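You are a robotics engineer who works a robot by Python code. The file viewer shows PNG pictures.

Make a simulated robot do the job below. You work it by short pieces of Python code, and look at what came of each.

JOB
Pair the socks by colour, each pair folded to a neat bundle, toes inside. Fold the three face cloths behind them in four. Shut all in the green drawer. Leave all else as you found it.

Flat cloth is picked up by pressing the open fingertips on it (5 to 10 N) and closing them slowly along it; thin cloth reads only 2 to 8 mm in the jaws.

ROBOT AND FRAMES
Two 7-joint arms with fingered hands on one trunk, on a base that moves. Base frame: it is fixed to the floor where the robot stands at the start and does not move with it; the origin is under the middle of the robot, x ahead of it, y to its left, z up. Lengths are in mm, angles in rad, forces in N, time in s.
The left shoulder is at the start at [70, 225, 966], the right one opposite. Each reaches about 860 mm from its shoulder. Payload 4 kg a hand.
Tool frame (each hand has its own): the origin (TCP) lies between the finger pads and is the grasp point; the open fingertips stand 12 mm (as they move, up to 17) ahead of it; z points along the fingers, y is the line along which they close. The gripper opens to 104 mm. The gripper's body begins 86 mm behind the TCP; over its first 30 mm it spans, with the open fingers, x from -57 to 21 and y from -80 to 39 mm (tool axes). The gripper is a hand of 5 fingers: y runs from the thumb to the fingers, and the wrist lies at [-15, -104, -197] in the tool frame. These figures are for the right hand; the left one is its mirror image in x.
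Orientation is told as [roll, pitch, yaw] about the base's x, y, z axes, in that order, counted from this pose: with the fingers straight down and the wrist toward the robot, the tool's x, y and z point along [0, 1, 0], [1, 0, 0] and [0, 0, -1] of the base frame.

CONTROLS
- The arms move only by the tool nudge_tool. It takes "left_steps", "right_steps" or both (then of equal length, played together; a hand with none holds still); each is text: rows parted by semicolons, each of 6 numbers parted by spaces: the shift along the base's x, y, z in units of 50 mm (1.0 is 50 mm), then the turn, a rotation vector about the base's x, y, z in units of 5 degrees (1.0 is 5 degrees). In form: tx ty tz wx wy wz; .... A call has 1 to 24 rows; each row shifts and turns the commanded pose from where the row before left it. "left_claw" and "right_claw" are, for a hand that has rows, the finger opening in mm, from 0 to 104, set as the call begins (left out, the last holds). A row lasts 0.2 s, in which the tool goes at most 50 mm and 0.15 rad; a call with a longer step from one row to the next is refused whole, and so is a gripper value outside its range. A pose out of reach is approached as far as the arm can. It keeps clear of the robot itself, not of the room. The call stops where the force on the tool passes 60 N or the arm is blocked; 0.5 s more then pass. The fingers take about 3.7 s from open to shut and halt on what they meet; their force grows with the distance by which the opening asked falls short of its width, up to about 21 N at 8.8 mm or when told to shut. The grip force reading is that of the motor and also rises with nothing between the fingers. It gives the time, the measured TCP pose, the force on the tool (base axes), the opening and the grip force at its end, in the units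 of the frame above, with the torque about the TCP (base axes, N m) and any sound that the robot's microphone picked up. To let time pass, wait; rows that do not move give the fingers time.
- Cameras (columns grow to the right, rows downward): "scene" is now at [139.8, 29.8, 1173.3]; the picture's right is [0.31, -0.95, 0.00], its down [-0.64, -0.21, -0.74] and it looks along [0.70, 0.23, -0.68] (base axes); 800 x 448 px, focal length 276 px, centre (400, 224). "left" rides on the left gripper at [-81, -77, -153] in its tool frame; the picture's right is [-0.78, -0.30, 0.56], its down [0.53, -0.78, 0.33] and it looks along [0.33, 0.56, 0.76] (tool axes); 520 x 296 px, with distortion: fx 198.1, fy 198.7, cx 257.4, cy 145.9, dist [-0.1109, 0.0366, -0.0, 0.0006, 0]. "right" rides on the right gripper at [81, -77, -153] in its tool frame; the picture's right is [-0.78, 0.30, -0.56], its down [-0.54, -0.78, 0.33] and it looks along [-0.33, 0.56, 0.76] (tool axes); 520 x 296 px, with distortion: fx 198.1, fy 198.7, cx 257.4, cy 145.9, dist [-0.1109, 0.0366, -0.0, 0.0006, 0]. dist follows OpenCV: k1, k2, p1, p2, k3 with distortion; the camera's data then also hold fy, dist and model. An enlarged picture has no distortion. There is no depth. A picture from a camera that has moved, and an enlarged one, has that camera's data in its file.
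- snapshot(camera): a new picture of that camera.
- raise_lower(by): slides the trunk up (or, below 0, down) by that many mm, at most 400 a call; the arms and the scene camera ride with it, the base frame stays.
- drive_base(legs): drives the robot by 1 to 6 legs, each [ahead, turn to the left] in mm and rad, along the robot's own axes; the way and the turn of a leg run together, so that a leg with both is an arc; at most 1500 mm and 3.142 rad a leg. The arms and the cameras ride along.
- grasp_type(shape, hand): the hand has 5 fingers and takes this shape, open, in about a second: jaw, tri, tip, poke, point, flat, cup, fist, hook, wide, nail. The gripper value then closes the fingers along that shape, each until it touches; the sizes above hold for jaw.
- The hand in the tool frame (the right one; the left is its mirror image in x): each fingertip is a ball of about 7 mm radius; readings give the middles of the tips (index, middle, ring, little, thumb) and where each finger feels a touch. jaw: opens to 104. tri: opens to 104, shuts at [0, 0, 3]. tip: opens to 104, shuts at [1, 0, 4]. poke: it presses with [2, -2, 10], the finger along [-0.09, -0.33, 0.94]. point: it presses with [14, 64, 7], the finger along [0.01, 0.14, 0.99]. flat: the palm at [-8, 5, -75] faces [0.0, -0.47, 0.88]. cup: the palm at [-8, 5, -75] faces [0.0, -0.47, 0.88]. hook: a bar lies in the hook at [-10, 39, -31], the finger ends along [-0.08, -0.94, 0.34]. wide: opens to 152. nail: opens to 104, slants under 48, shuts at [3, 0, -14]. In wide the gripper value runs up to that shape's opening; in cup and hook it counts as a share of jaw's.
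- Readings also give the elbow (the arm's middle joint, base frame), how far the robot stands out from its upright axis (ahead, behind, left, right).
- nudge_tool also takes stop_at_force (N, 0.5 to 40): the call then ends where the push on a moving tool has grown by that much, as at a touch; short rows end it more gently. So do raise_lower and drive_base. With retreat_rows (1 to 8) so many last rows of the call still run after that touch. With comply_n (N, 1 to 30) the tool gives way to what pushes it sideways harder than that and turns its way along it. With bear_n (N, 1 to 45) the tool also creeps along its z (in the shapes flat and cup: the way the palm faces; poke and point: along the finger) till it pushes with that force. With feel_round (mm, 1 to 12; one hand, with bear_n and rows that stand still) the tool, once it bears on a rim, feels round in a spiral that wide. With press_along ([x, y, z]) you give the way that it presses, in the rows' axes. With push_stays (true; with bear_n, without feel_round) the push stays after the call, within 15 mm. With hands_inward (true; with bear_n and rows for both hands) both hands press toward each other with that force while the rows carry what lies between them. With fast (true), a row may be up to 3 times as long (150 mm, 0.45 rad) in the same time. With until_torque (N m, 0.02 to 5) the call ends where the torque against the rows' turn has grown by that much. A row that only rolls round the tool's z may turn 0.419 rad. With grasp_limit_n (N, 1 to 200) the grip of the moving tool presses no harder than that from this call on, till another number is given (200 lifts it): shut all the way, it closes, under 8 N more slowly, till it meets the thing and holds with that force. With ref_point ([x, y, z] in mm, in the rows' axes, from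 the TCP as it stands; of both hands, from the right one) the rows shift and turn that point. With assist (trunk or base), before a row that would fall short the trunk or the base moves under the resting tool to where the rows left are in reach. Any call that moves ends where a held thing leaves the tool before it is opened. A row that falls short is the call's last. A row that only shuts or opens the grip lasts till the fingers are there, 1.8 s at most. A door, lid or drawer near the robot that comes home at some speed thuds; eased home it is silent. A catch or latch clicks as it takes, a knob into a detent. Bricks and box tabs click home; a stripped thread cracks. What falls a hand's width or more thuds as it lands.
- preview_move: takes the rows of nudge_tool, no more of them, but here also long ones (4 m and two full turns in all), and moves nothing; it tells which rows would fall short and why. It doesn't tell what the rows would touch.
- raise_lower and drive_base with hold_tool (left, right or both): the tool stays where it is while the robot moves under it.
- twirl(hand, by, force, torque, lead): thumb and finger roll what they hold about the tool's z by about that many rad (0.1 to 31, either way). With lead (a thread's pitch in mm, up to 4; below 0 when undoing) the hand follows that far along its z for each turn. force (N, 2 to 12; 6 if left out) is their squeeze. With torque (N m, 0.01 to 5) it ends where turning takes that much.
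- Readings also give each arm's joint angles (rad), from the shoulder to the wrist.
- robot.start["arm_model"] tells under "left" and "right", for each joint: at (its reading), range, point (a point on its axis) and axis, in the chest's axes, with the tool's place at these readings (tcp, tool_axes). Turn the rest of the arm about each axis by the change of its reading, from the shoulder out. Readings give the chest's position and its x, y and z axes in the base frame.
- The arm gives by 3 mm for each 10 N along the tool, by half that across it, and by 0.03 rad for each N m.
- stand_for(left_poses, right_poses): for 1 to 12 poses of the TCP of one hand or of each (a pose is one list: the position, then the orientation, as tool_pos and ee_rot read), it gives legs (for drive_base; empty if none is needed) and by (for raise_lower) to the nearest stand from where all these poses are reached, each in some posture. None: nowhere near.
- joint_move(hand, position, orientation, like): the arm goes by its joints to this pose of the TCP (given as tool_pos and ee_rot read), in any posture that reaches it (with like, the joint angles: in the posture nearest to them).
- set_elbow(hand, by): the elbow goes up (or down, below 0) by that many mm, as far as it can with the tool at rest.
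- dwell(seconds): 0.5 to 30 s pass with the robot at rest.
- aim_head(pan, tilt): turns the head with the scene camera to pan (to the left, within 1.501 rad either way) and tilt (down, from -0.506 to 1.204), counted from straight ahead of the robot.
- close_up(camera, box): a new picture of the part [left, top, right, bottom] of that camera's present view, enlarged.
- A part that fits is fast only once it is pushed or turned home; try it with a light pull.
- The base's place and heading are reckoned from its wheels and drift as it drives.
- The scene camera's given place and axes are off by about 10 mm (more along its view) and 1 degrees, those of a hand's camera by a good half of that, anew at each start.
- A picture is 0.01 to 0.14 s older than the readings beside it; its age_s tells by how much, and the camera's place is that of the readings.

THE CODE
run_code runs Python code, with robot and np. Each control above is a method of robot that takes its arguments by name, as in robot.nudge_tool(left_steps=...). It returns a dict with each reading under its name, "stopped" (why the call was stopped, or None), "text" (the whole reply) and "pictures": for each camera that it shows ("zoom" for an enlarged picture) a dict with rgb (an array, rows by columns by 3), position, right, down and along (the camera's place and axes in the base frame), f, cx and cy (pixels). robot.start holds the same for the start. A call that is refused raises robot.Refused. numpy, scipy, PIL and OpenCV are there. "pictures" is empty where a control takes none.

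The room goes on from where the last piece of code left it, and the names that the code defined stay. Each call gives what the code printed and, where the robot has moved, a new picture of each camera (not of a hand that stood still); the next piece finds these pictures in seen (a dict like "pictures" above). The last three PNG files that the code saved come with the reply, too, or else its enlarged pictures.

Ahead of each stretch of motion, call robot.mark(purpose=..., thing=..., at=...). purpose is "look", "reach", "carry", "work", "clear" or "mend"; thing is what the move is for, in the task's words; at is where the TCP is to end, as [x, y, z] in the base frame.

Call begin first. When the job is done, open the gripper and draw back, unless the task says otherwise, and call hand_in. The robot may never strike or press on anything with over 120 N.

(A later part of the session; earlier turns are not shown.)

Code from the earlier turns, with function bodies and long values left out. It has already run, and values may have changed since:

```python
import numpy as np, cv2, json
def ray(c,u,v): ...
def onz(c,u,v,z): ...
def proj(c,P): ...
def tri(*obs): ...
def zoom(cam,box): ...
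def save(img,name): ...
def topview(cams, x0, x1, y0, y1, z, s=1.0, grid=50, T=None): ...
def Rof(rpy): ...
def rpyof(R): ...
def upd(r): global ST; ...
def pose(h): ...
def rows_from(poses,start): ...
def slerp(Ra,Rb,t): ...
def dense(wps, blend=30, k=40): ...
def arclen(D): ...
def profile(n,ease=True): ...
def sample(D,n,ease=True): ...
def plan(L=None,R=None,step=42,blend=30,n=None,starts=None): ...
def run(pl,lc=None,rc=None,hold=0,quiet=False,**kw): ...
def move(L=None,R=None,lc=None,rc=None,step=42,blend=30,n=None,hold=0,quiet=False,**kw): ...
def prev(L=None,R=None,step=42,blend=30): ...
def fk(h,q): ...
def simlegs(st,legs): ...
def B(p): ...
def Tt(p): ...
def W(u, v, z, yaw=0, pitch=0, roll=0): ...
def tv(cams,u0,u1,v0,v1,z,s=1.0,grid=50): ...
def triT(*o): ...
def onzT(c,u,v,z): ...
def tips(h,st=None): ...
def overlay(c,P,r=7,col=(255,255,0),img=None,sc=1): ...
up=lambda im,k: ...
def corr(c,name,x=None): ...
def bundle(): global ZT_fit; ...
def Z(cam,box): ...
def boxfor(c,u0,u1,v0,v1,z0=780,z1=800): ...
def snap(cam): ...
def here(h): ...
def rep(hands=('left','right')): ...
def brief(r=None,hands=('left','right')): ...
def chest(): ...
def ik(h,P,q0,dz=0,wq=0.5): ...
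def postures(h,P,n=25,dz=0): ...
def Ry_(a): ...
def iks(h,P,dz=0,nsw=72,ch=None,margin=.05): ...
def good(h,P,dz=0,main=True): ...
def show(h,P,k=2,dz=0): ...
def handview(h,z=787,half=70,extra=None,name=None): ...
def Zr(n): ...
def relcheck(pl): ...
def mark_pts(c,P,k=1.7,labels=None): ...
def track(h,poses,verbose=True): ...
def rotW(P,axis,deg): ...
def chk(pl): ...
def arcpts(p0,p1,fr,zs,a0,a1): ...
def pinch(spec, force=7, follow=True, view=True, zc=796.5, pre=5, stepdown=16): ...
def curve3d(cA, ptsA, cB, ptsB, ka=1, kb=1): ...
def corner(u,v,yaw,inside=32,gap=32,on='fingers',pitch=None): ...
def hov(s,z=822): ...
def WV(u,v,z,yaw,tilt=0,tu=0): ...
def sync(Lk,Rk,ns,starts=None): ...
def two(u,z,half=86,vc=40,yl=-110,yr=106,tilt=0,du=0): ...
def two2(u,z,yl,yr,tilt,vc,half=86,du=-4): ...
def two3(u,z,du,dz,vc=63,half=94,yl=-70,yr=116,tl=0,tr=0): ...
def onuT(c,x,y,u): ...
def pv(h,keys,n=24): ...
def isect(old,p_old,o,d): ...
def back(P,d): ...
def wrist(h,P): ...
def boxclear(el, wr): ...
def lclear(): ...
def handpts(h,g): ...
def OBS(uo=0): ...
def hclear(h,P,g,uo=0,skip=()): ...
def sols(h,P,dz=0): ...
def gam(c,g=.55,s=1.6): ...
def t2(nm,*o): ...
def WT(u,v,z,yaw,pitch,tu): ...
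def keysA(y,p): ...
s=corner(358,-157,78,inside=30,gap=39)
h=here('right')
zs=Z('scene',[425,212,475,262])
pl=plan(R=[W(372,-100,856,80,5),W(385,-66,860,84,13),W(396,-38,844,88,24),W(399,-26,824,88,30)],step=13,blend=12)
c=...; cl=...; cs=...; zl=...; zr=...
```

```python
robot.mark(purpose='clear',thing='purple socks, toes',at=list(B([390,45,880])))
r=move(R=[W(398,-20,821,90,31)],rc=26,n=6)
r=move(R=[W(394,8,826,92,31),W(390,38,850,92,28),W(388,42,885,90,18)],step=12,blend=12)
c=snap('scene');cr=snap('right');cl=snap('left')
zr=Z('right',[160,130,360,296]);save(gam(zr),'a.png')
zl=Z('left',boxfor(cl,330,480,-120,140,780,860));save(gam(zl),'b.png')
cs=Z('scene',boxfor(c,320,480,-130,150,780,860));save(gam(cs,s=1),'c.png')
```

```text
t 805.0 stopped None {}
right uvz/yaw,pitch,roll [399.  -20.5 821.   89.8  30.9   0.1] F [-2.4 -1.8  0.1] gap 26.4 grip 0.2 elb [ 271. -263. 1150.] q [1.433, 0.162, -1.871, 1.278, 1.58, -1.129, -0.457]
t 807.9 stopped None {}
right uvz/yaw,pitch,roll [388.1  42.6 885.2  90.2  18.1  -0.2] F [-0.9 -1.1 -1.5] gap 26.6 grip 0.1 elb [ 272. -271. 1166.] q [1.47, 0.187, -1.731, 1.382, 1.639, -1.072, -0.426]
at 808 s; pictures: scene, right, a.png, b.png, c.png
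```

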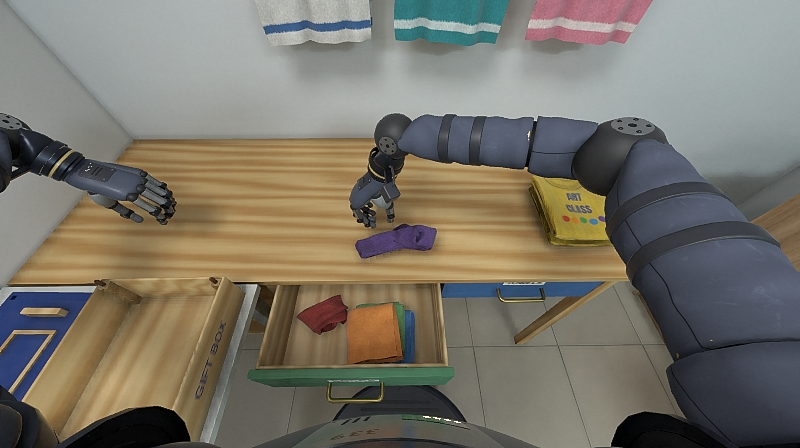

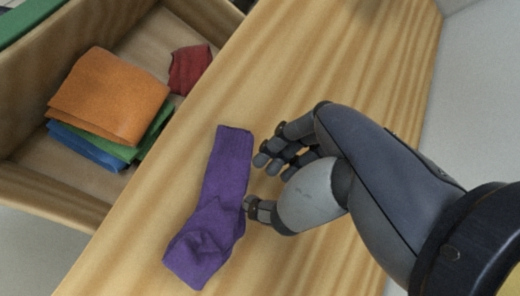

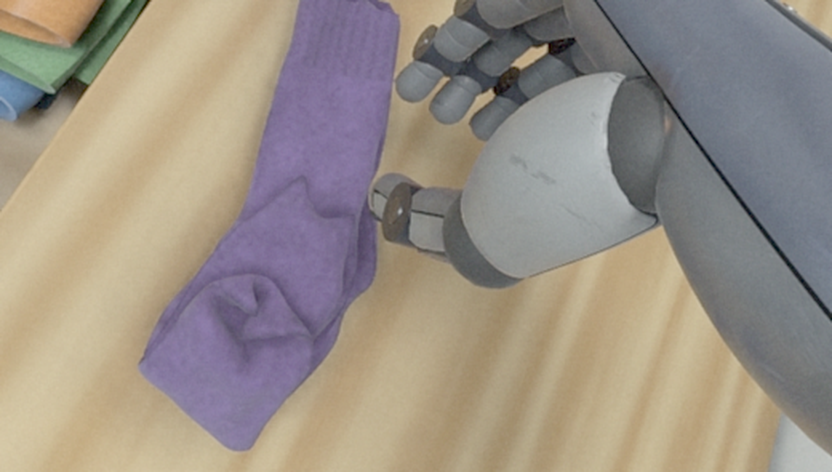

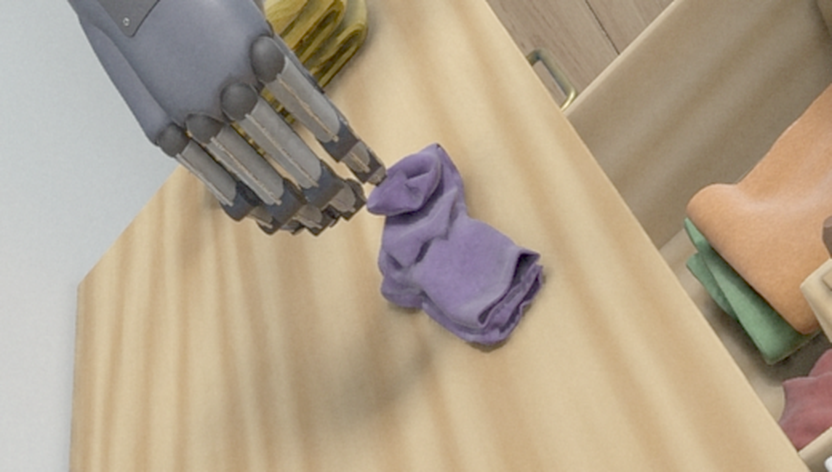

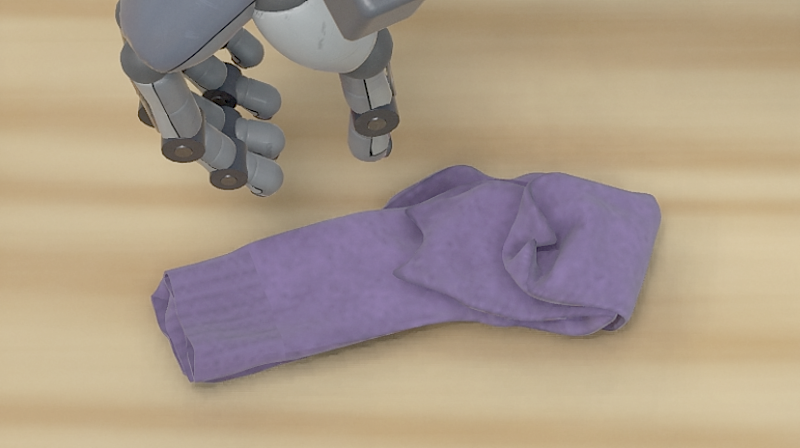

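```python
t2('cuff near',(zl,541,268),(cs,193,380));t2('cuff far',(zl,487,345),(cs,152,297));t2('fold near',(zr,140,365),(zl,438,145),(cs,622,322));t2('fold far',(zr,242,449),(cs,657,200));t2('A toe',(zr,305,180),(cs,394,273),(zl,416,277))
robot.mark(purpose='reach',thing='purple socks, cuffs',at=list(B([368,105,795])))
s=corner(364,105,-74,inside=31,gap=38);print(s)
pl=plan(L=[W(362,200,905,-78,0),W(s['u'],s['v']+5,860,-74,-2),hov(s,832)],R=[W(400,-40,915,95,8),W(425,-215,905,105,-2)],step=34,blend=35)
print([round(np.linalg.norm(a[0]-b[0])) for a,b in zip(pl['left'],pl['right'])])
if chk(pl):
    r=run(pl,lc=38,rc=50);print(lclear())
    c=snap('scene');cr=snap('right');cl=snap('left')
    im,zz=handview('left',half=60);save(gam(dict(rgb=np.array(im)),s=1),'a.png')
    zr=Z('right',boxfor(cr,330,460,-100,130,780,840));save(gam(zr),'b.png')
```

```text
cuff near [346.1  94.5 783.6] [0.4, 0.4]
cuff far [391.6 115.1 781. ] [4.2, 4.2]
fold near [366.  -80.2 796.9] [0.8, 1.7, 2.0]
fold far [424.7 -98.6 796.1] [0.0, 0.0]
A toe [404.2  13.3 783.7] [10.4, 6.6, 16.8]
{'u': 365.2403681011765, 'v': 100.67432236827756, 'yaw': -74, 'pitch': -2.5, 'gap': 38, 'on': 'fingers'}
[481, 465, 450, 434, 420, 406, 392, 378, 364, 350, 338, 328, 320, 322, 329]
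left 15 max step 33.4 0.025
right 15 max step 19.3 0.042
reach ok
t 811.5 stopped None {}
left uvz/yaw,pitch,roll [365.2 100.4 831.4 -74.2  -2.3   0.1] F [-0.4  0.2 -0.5] gap 39.0 grip 0.1 elb [ 142.  444. 1041.] q [0.822, 0.789, -1.133, 1.784, 1.361, -0.925, -0.504]
right uvz/yaw,pitch,roll [ 424.2 -215.2  904.7  104.9   -1.9   -0.1] F [-0.  -0.1 -0.7] gap 48.8 grip 0.0 elb [ 186. -445. 1141.] q [1.316, 0.777, -1.471, 1.276, 2.103, -1.326, -1.475]
91
at 812 s; pictures: scene, right, left, a.png, b.png
```

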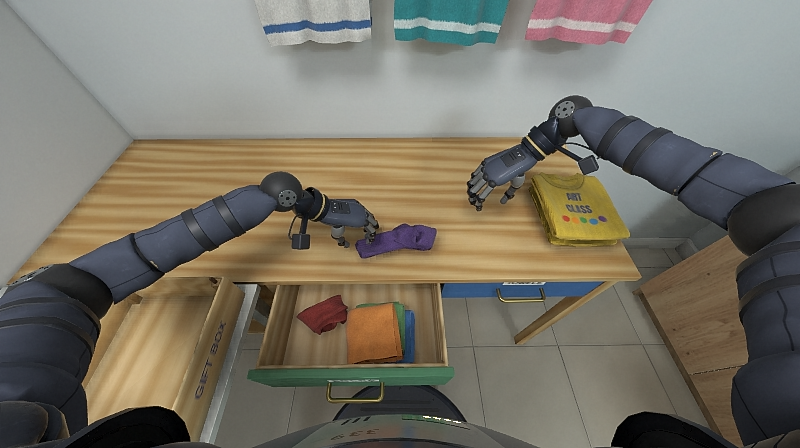

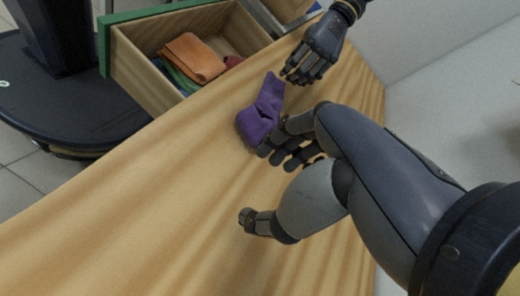

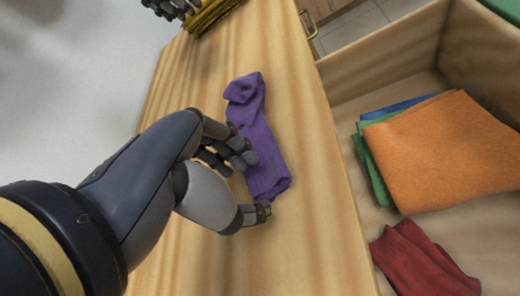

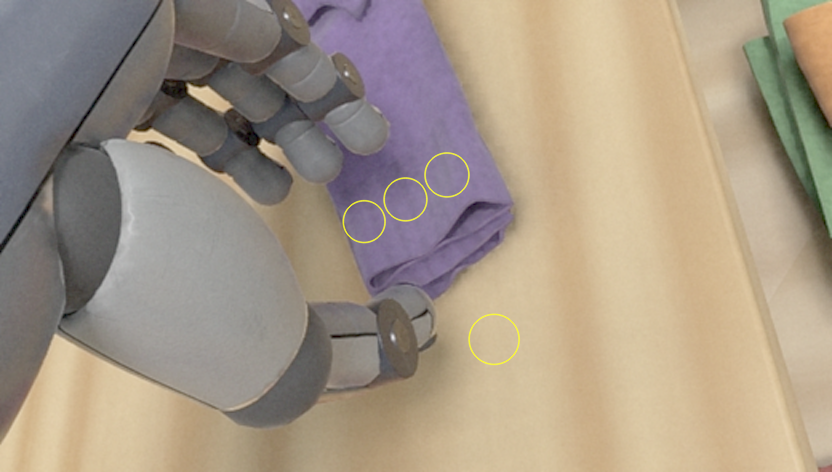

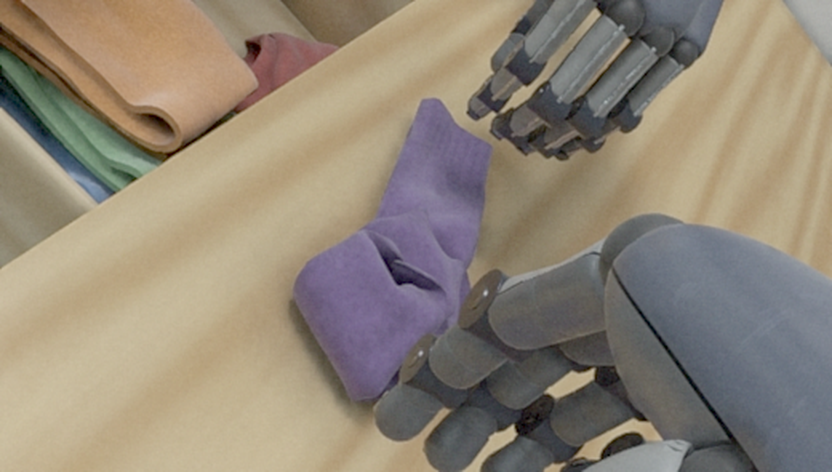

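```python
robot.mark(purpose='work',thing='purple socks, cuffs',at=list(B([390,-55,840])))
pinch({'left':s},view=False,pre=4,zc=799)
h=here('left');print(h)
r=move(L=[W(h[0]+3,h[1]-12,846,-76,0)],step=14)
c=snap('scene');cr=snap('right');cl=snap('left')
zl=Z('left',[170,100,370,260]);save(gam(zl),'a.png')
zr=Z('right',boxfor(cr,330,460,-100,130,780,860));save(gam(zr),'b.png')
cs=Z('scene',boxfor(c,320,480,-130,150,780,860));save(gam(cs,s=1),'c.png')
```

```text
t 814.0 stopped None {}
left uvz/yaw,pitch,roll [365.7 100.2 794.3 -74.2  -2.8  -0.1] F [ 0.  -1.1  2. ] gap 39.0 grip 0.1 elb [ 137.  437. 1026.] q [0.766, 0.761, -1.147, 1.707, 1.358, -0.862, -0.579]
t 816.1 stopped None {}
left uvz/yaw,pitch,roll [370.4  82.1 794.9 -74.2  -3.    0.1] F [-1.4 -2.5  5.1] gap 0.0 grip 15.1 elb [ 146.  425. 1022.] q [0.778, 0.712, -1.154, 1.686, 1.326, -0.867, -0.548]
left [[-6.6, 4.5, 4.0], [10.7, 2.4, 4.1], [26.6, -0.5, 0.0], [42.6, 2.1, -12.0], [0.3, -10.8, 4.6]] idx-thumb 16.8 mid-thumb 16.8
[370.4  82.1 794.9 -74.2  -3.    0.1]
t 817.8 stopped None {}
left uvz/yaw,pitch,roll [372.8  71.8 842.6 -75.7   0.2  -0.1] F [-0.6 -0.5 -0.8] gap 0.0 grip 21.2 elb [ 166.  418. 1039.] q [0.881, 0.689, -1.147, 1.747, 1.318, -1.014, -0.443]
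at 820 s; pictures: scene, left, a.png, b.png, c.png
```

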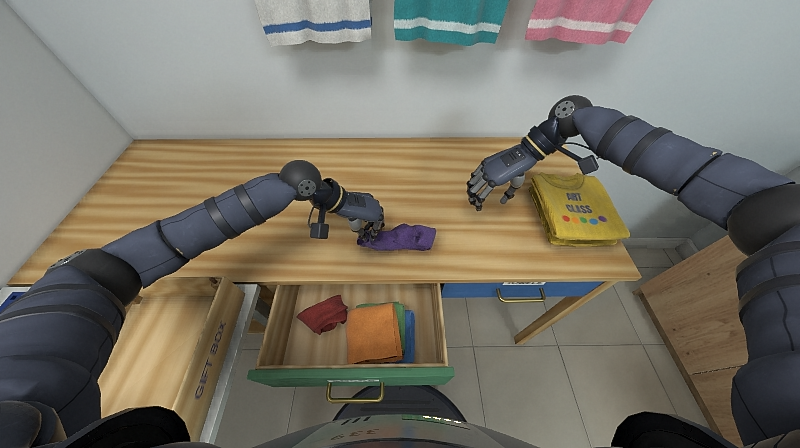

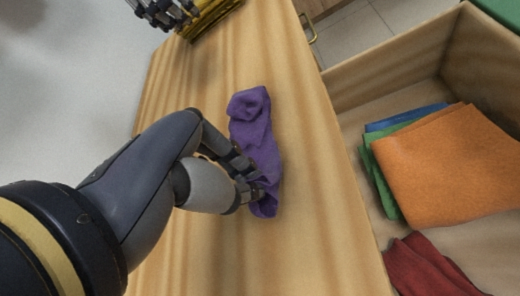

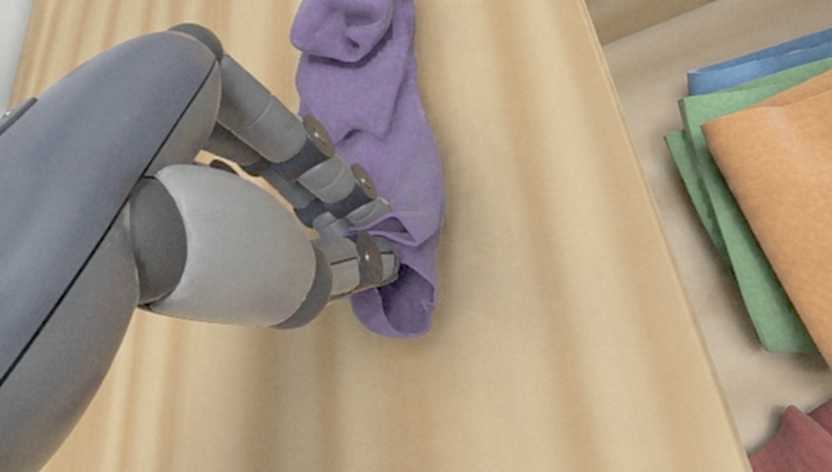

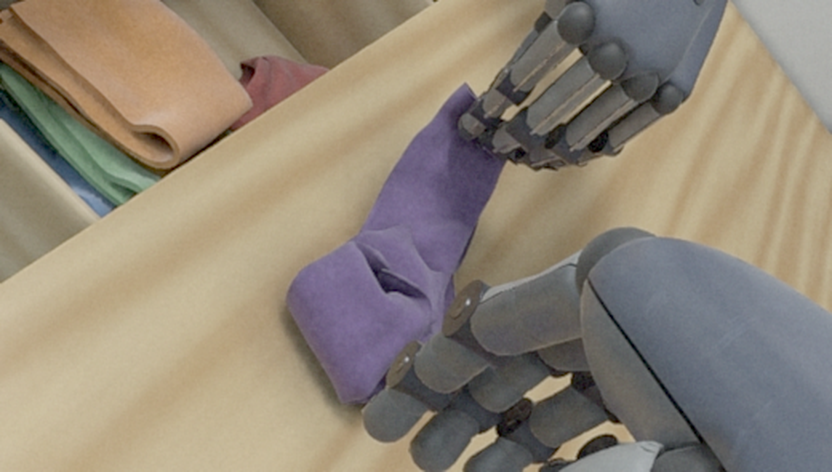

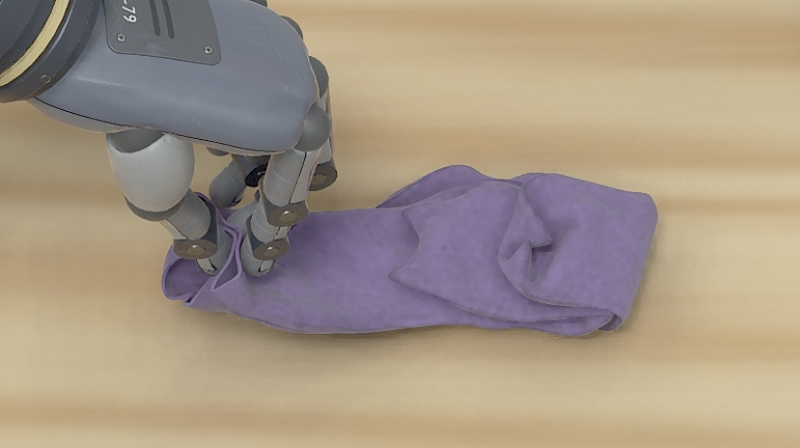

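```python
pl=plan(L=[W(378,42,868,-77,6),W(385,2,877,-78,14),W(392,-38,866,-78,24),W(395,-60,843,-77,30)],R=[W(430,-290,925,105,-4)],step=13,blend=12)
if chk(pl):
    r=run(pl)
    c=snap('scene');cr=snap('right');cl=snap('left')
    zl=Z('left',[150,110,380,296]);save(gam(zl),'a.png')
    zr=Z('right',boxfor(cr,340,450,-120,30,780,870));save(gam(zr),'b.png')
    cs=Z('scene',boxfor(c,330,470,-140,70,780,860));save(gam(cs,s=1),'c.png')
```

```text
left 15 max step 12.9 0.039
right 15 max step 5.7 0.003
reach ok
t 826.1 stopped None {}
left uvz/yaw,pitch,roll [395.2 -60.1 842.8 -76.7  29.9   0.2] F [-1.7 -0.6 -1.4] gap 0.0 grip 20.7 elb [ 258.  206. 1076.] q [1.168, 0.016, -1.381, 1.157, 1.154, -1.445, -0.225]
right uvz/yaw,pitch,roll [ 430.6 -290.1  925.7  104.8   -3.6   -0.1] F [-0.6  1.4 -1.5] gap 48.8 grip 0.0 elb [ 172. -461. 1147.] q [1.321, 0.843, -1.407, 1.131, 2.143, -1.494, -1.627]
at 828 s; pictures: scene, right, left, a.png, b.png, c.png
```

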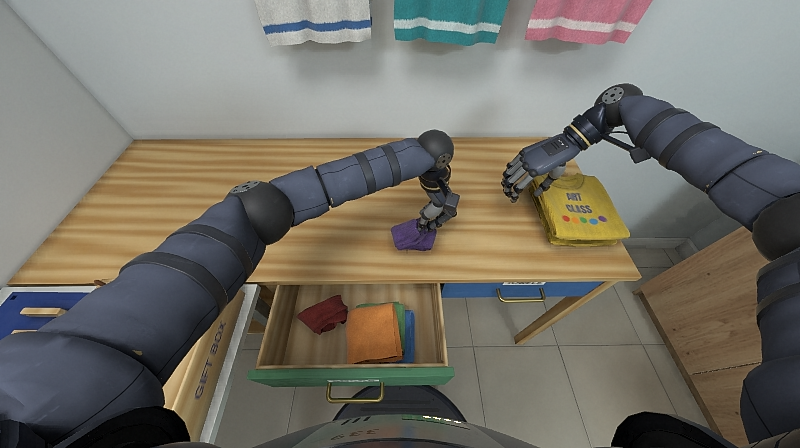

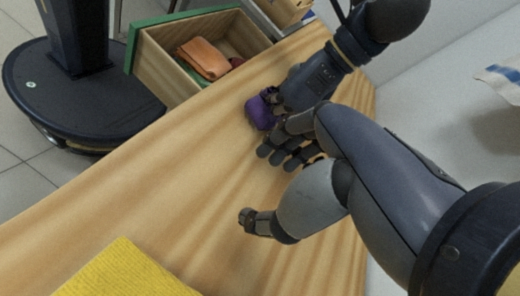

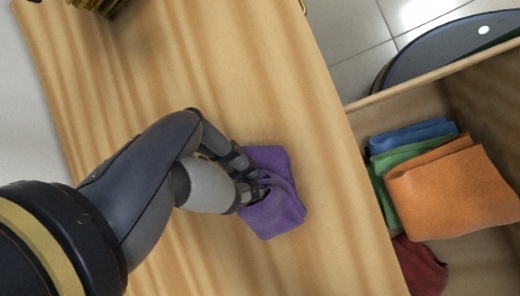

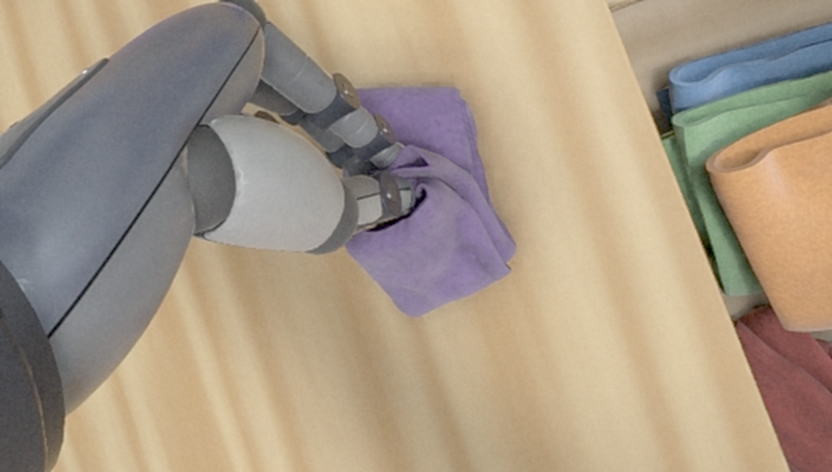

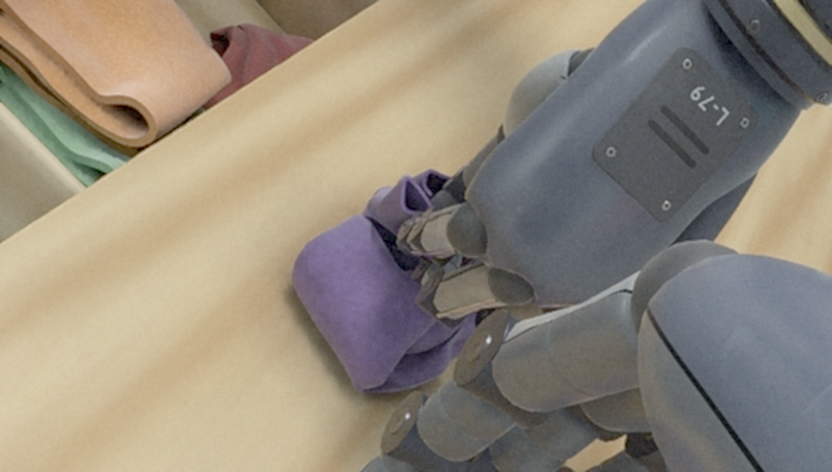

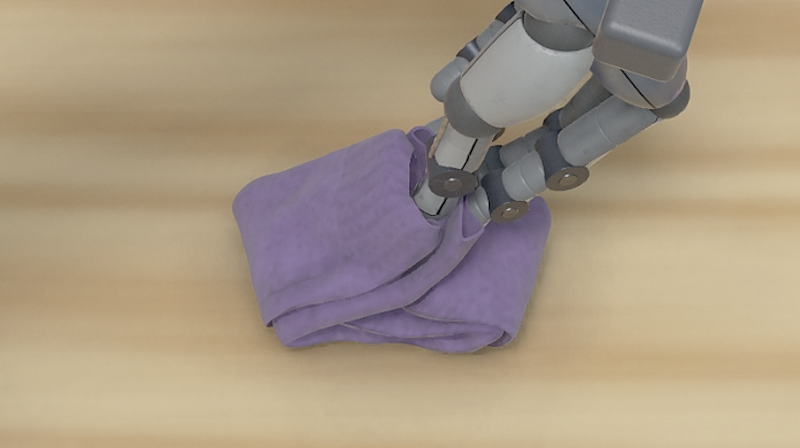

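```python
r=move(L=[W(392,-70,841,-77,33),W(391,-78,833,-77,36)],n=5,blend=5)
robot.mark(purpose='clear',thing='purple socks, cuffs',at=list(B([400,-125,875])))
r=move(L=[W(392,-83,833,-77,37)],lc=16,n=5)
print(pv('left',[W(397,-104,840,-77,37),W(401,-122,862,-77,34)],n=8))
r=move(L=[W(397,-104,840,-77,37),W(401,-122,862,-77,34)],step=9,blend=8)
c=snap('scene');cr=snap('right');cl=snap('left')
zl=Z('left',[170,130,380,296]);save(gam(zl),'a.png')
zr=Z('right',boxfor(cr,340,450,-120,30,780,870));save(gam(zr),'b.png')
cs=Z('scene',boxfor(c,330,470,-160,70,780,860));save(gam(cs,s=1),'c.png')
```

```text
t 832.2 stopped None {}
left uvz/yaw,pitch,roll [390.7 -77.4 832.5 -77.3  36.3  -0.3] F [-0.8 -0.2  0.5] gap 0.0 grip 21.3 elb [ 259.  161. 1093.] q [1.222, -0.122, -1.499, 0.963, 1.229, -1.456, -0.241]
t 833.6 stopped None {}
left uvz/yaw,pitch,roll [392.4 -83.3 833.2 -77.2  36.9  -0.2] F [-1.6  1.4  0.4] gap 17.7 grip 0.0 elb [ 257.  151. 1094.] q [1.225, -0.154, -1.499, 0.918, 1.227, -1.459, -0.255]
ok
t 835.5 stopped None {}
left uvz/yaw,pitch,roll [ 401.2 -121.8  862.4  -76.9   34.     0.3] F [-1.3 -0.1 -1.3] gap 17.7 grip 0.1 elb [ 252.  118. 1111.] q [1.269, -0.255, -1.45, 0.798, 1.236, -1.456, -0.286]
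at 836 s; pictures: scene, left, a.png, b.png, c.png
```

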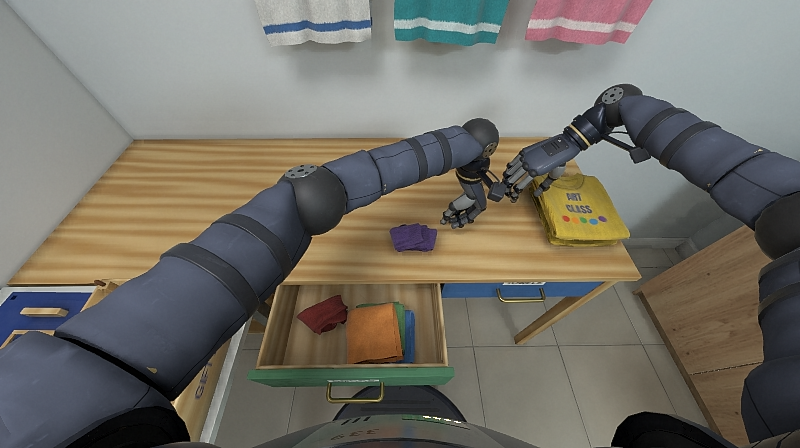

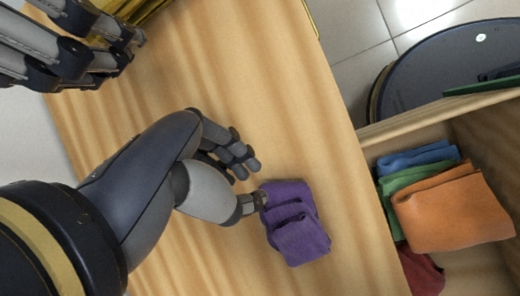

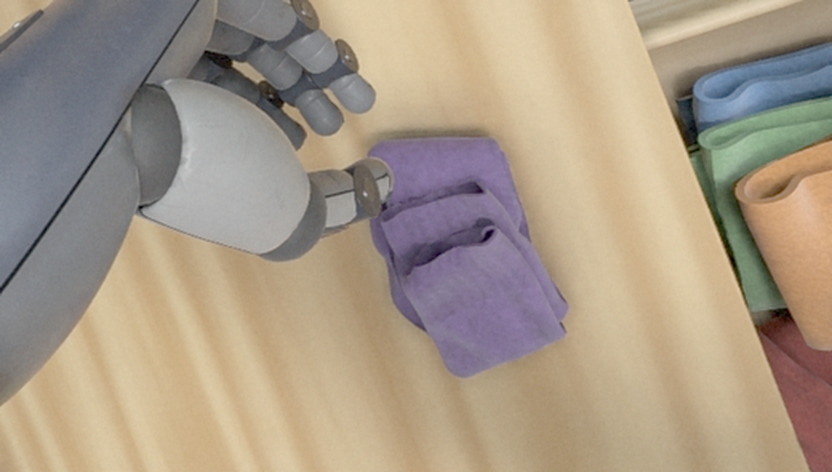

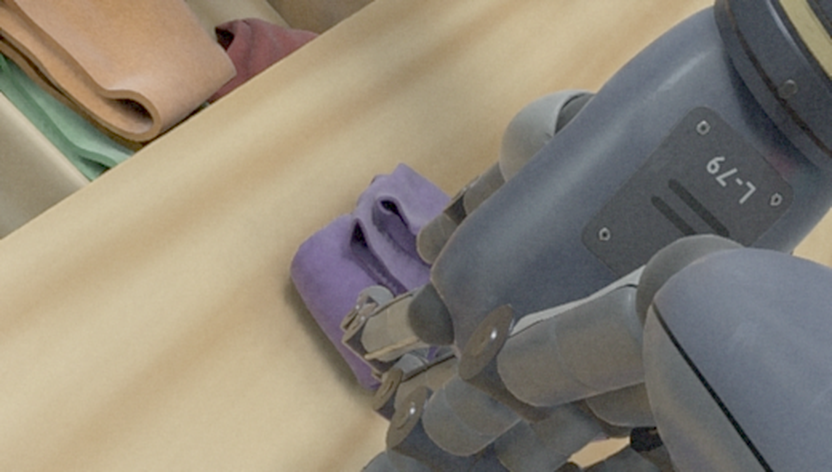

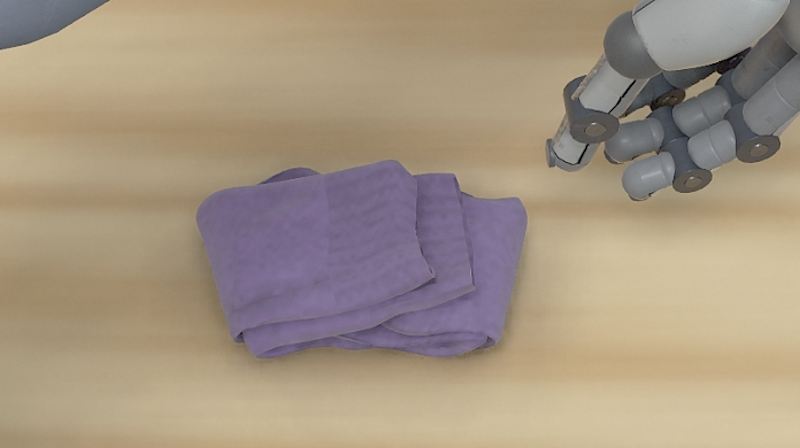

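```python
t2('B cuff near',(zl,494,228),(cs,435,277),(zr,385,200));t2('B cuff far',(zl,408,272),(cs,408,168))
t2('A cuff near',(zl,484,188),(cs,476,288),(zr,357,222));t2('A cuff far',(zl,384,212),(cs,455,175))
t2('fold near',(zl,497,142),(cs,497,342),(zr,295,262));t2('fold far',(zl,372,147),(cs,523,202))
t2('legfold near',(zl,565,333),(cs,238,338));t2('legfold far',(zl,462,376),(cs,200,205))
save(tv([cs],330,470,-130,70,800,s=4,grid=25),'c.png')
for P,g in[(W(152,218,640,90,-8),10),(W(152,190,648,90,-6),66),(W(152,250,690,90,-15),10),(W(154,218,640,90,-8,5),10),(W(154,218,640,90,-8,-5),10)]:
    print(hclear('right',P,g),len(good('right',P)))
```

```text
B cuff near [372.4 -61.3 828.6] [2.6, 2.3, 1.5]
B cuff far [416.1 -53.4 831.2] [0.8, 0.8]
A cuff near [371.3 -76.4 822.5] [2.8, 2.2, 1.4]
A cuff far [426.3 -73.3 810.9] [0.2, 0.2]
fold near [365.1 -85.8 793.2] [1.8, 1.2, 0.7]
fold far [ 426.5 -100.8  793.3] [0.3, 0.3]
legfold near [367.4  10.1 794.9] [2.3, 2.3]
legfold far [424.8  24.2 796.7] [1.4, 1.4]
{'panel': (19, 'thumb'), 'stack': (13, 'thumb'), 'floor': (3, 'thumb')} 4
{'panel': (19, 'thumb'), 'stack': (-7, 'thumb'), 'floor': (9, 'thumb')} 5
{'panel': (19, 'thumb'), 'lwall': (14, 'fing')} 4
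{'panel': (21, 'cam'), 'stack': (13, 'thumb'), 'floor': (3, 'thumb')} 4
{'panel': (14, 'palm'), 'stack': (13, 'thumb'), 'floor': (3, 'thumb')} 4
at 836 s; pictures: c.png
```

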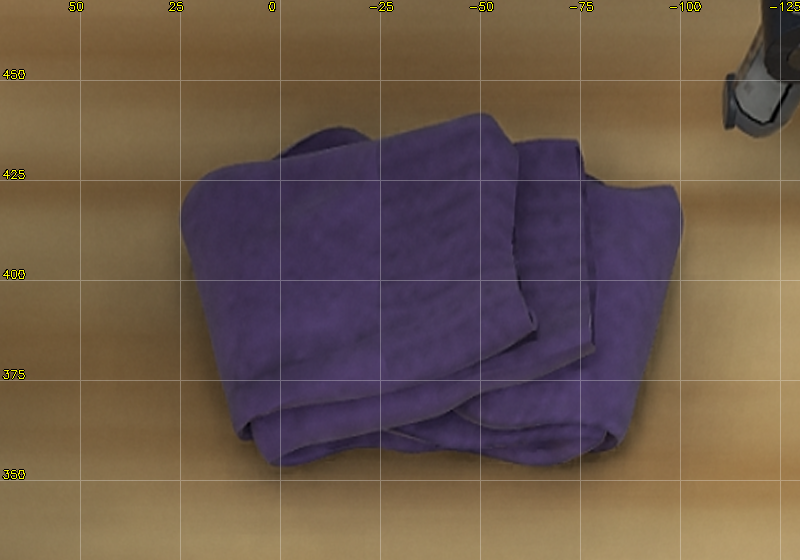

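```python
robot.mark(purpose='reach',thing='purple sock bundle',at=list(B([388,-71,798])))
s=dict(u=388,v=-71,yaw=90,pitch=-4.5,gap=57,on='fingers')
pl=plan(L=[W(398,-95,930,-78,18),W(370,345,950,-84,0)],R=[W(415,-230,915,100,-4),W(388,-80,885,90,-4.5),hov(s,852)],step=36,blend=35)
def hdist(a,b):
    A,ra,_=handpts('left',40);Bq,rb,_=handpts('right',57);X=a[0]+A@a[1].T;Y=b[0]+Bq@b[1].T
    return round((np.linalg.norm(X[:,None]-Y[None],axis=2)-ra[:,None]-rb[None]).min())
print([hdist(a,b) for a,b in zip(pl['left'],pl['right'])])
if chk(pl):
    r=run(pl,lc=40,rc=57)
    c=snap('scene');cr=snap('right');cl=snap('left')
    im,zz=handview('right',z=790,half=65,extra=B([[382,-35,825],[399,-35,825],[415,-35,825]]));save(gam(dict(rgb=np.array(im)),s=1),'a.png')
    print(Tt(tips('right')).round())
```

```text
[36, 39, 61, 84, 105, 125, 145, 166, 186, 206, 227, 247, 269, 296, 323, 337]
left 16 max step 35.4 0.107
right 16 max step 16.8 0.023
reach ok
t 839.3 stopped None {}
left uvz/yaw,pitch,roll [368.7 345.1 949.8 -83.8   0.   -0.2] F [-1.1 -1.1  0.7] gap 39.7 grip 0.1 elb [  72.  527. 1141.] q [0.995, 1.218, -0.99, 1.578, 1.979, -1.353, -1.206]
right uvz/yaw,pitch,roll [387.9 -70.6 852.1  90.2  -4.3  -0.1] F [-1.2 -1.4  0.1] gap 56.2 grip 0.0 elb [ 202. -416. 1111.] q [1.23, 0.661, -1.573, 1.553, 1.88, -0.843, -0.944]
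[[ 382.  -36.  851.]
 [ 399.  -36.  850.]
 [ 416.  -35.  855.]
 [ 431.  -33.  868.]
 [ 388. -107.  846.]]
at 839 s; pictures: scene, right, left, a.png
```

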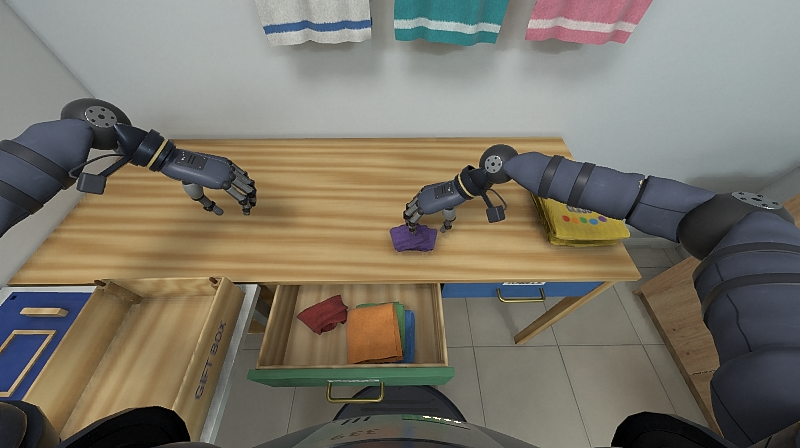

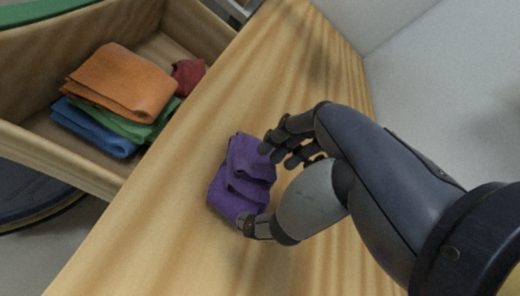

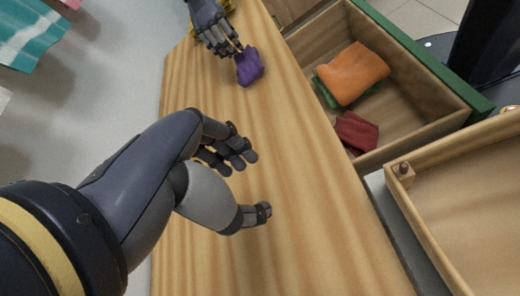

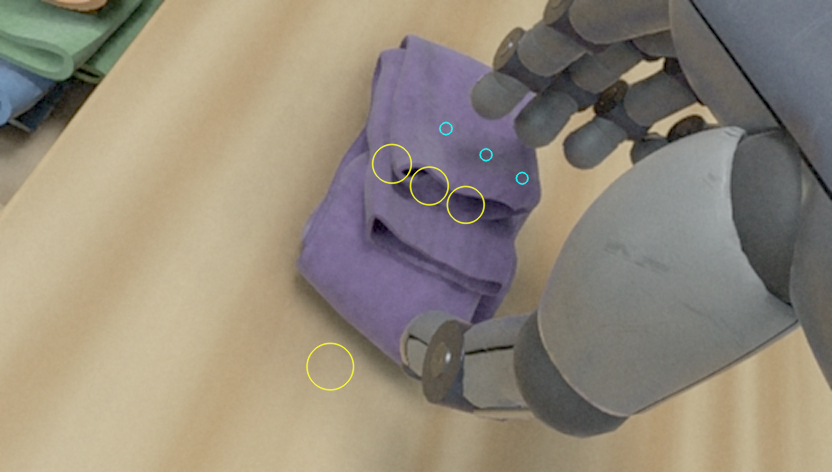

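```python
pinch({'right':s},view=True,pre=5,zc=799,stepdown=12,force=7)
c=snap('scene');cl=snap('left')
zl=Z('left',boxfor(cl,340,450,-110,40,780,860));save(gam(zl),'b.png')
cs=Z('scene',boxfor(c,330,470,-130,60,780,860));save(gam(cs,s=1),'c.png')
```

```text
t 842.0 stopped None {}
right uvz/yaw,pitch,roll [388.  -70.4 798.4  90.2  -5.1  -0.1] F [-2.6 -0.8  5.7] gap 56.2 grip 0.1 elb [ 198. -404. 1083.] q [1.136, 0.621, -1.581, 1.45, 1.902, -0.785, -1.068]
t 845.5 stopped None {}
right uvz/yaw,pitch,roll [388.1 -43.1 799.7  90.2  -5.   -0.2] F [-1.  -1.6  7. ] gap 7.4 grip 20.5 elb [ 209. -388. 1081.] q [1.143, 0.564, -1.59, 1.44, 1.862, -0.768, -1.004]
right [[6.9, 8.2, 3.4], [-10.8, 8.8, 2.7], [-27.6, 5.1, 1.0], [-43.1, 5.1, -12.1], [-0.1, -13.6, 3.4]] idx-thumb 22.9 mid-thumb 24.8
at 847 s; pictures: scene, right, a.png, b.png, c.png
```

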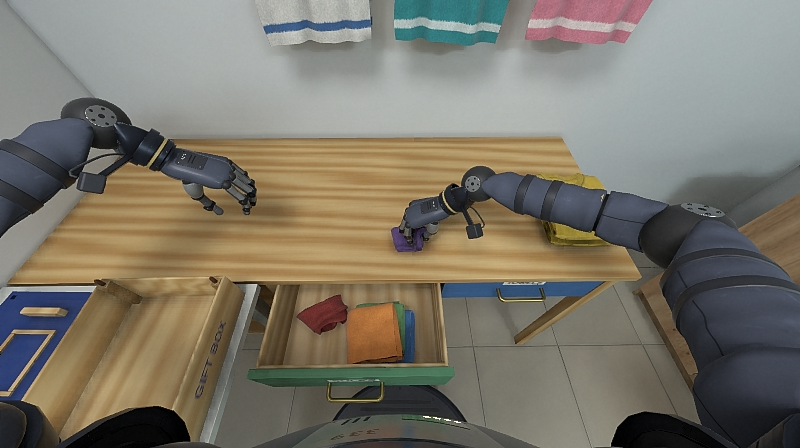

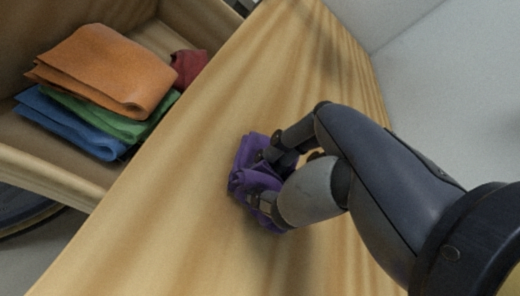

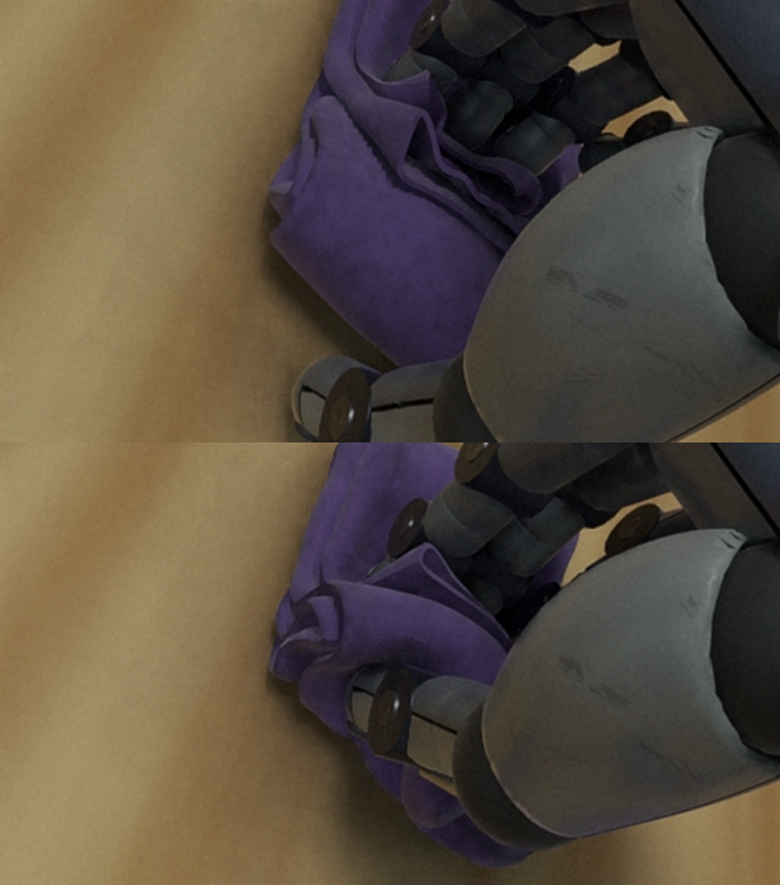

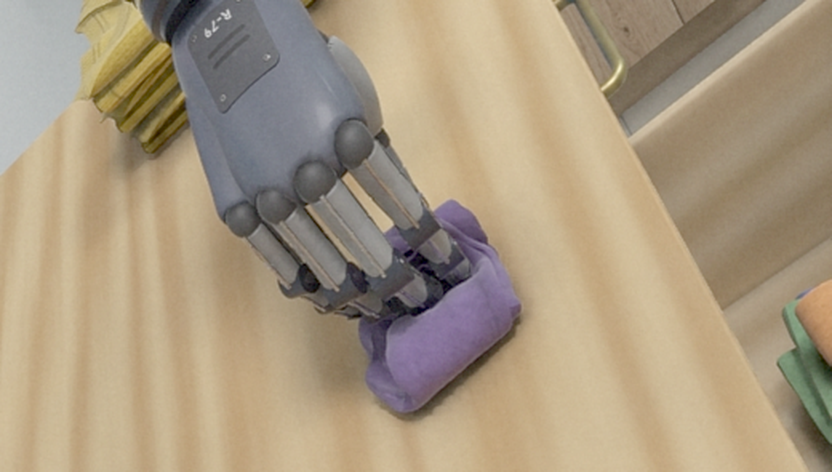

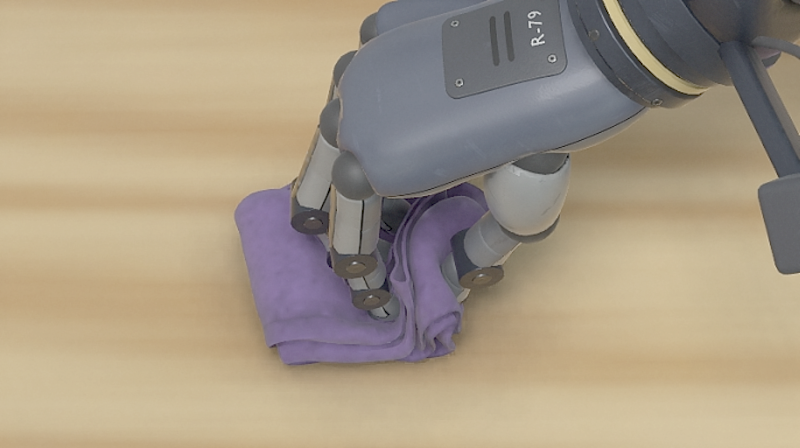

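```python
robot.mark(purpose='carry',thing='purple sock bundle',at=list(B([154,220,642])))
r=move(R=[W(385,-35,885,90,-10)],step=16)
c=snap('scene');cr=snap('right');cl=snap('left')
zr=Z('right',[170,110,350,270]);save(gam(zr),'a.png')
zl=Z('left',boxfor(cl,330,450,-100,50,780,920));save(gam(zl),'b.png')
cs=Z('scene',boxfor(c,330,470,-130,60,780,900));save(gam(cs,s=1),'c.png')
```

```text
t 848.2 stopped None {}
right uvz/yaw,pitch,roll [384.5 -35.9 881.4  89.8  -9.4   0.1] F [-0.7 -1.6 -0.3] gap 0.4 grip 21.2 elb [ 207. -410. 1112.] q [1.237, 0.639, -1.531, 1.59, 1.915, -0.81, -0.906]
at 849 s; pictures: scene, right, a.png, b.png, c.png
```

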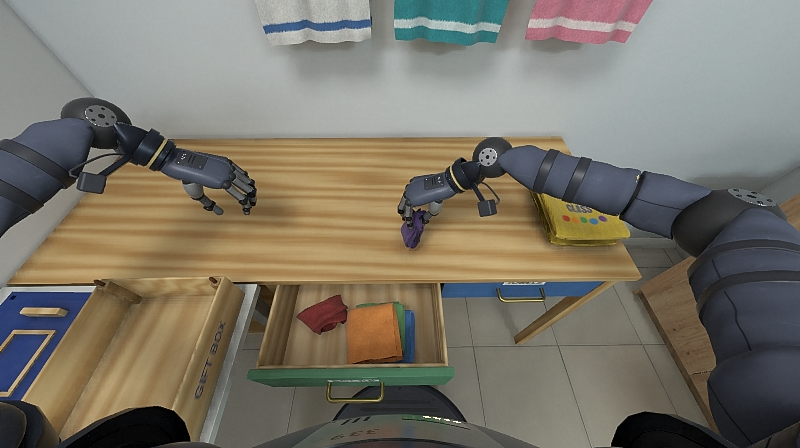

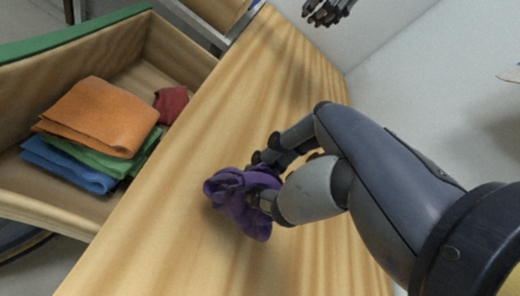

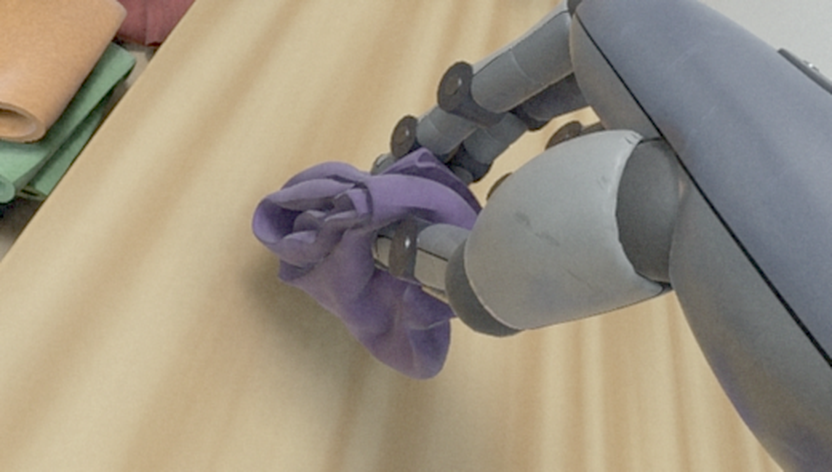

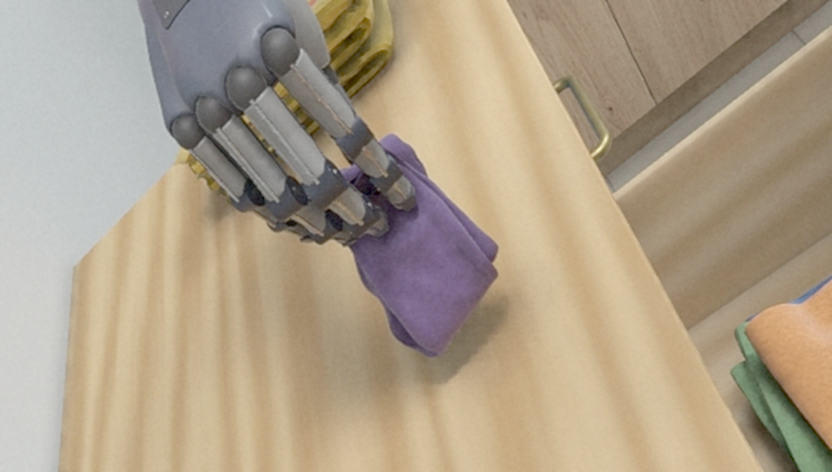

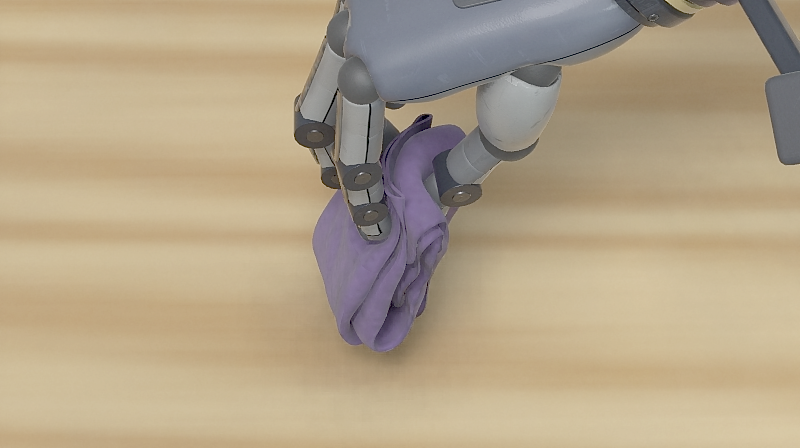

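```python
t2('near',(zl,497,262),(cs,368,345),(zr,256,222));t2('far',(zl,430,355),(cs,316,238))
keys=[W(330,40,893,90,-10),W(200,200,880,90,-14),W(160,245,850,90,-16),W(158,248,740,90,-16)]
rest=[W(158,252,695,90,-16),W(158,240,668,90,-12),W(158,222,645,90,-8)]
print(pv('right',keys+rest))
for P in keys[-2:]+rest: print(hclear('right',P,5))
print(hdist(pose('left'),keys[2]),hdist(pose('left'),keys[1]))
```

```text
near [359.6 -28.2 808. ] [1.6, 1.6, 2.6]
far [419.9  -5.7 802.2] [0.4, 0.4]
ok
{}
{'panel': (30, 'fing'), 'lwall': (27, 'fing')}
{'panel': (25, 'thumb'), 'lwall': (13, 'fing')}
{'panel': (25, 'thumb'), 'lwall': (22, 'fing'), 'floor': (31, 'thumb')}
{'panel': (22, 'cam'), 'stack': (20, 'thumb'), 'floor': (9, 'thumb')}
149 128
at 849 s; pictures: scene
```

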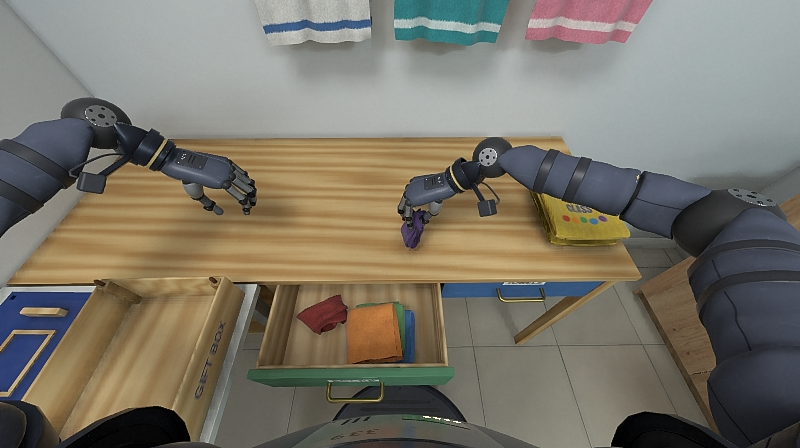

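```python
keys=[W(330,40,897,90,-10),W(200,195,885,90,-14),W(155,240,850,90,-16),W(153,243,730,90,-16)]
pl=plan(R=keys,step=28,blend=45)
if chk(pl):
    r=run(pl)
    if not r['stopped']:
        r=move(R=[W(152,243,703,90,-16),W(152,229,681,90,-13),W(152,210,660,90,-10)],step=12,blend=8)
    c=snap('scene');cr=snap('right');cl=snap('left')
    zr=Z('right',[160,100,360,280]);save(gam(zr),'a.png')
    zl=Z('left',boxfor(cl,110,300,120,290,620,720));save(gam(zl),'b.png')
    cs=Z('scene',boxfor(c,100,320,100,310,620,720));save(gam(cs,s=1),'c.png')
```

```text
right 19 max step 27.1 0.013
reach ok
t 852.9 stopped None {}
right uvz/yaw,pitch,roll [152.7 242.8 729.4  90.2 -16.2   0.1] F [ 0.4 -1.3  0.9] gap 0.4 grip 20.9 elb [ 187. -211.  974.] q [0.826, 0.007, -1.822, 1.511, 0.611, -0.422, 0.253]
t 855.2 stopped None {}
right uvz/yaw,pitch,roll [152.1 210.  660.7  90.  -10.1   0.1] F [-0.7 -0.1  0.2] gap 0.4 grip 21.2 elb [ 177. -211.  964.] q [0.787, 0.005, -1.908, 1.379, 0.637, -0.379, 0.209]
at 856 s; pictures: scene, right, a.png, b.png, c.png
```

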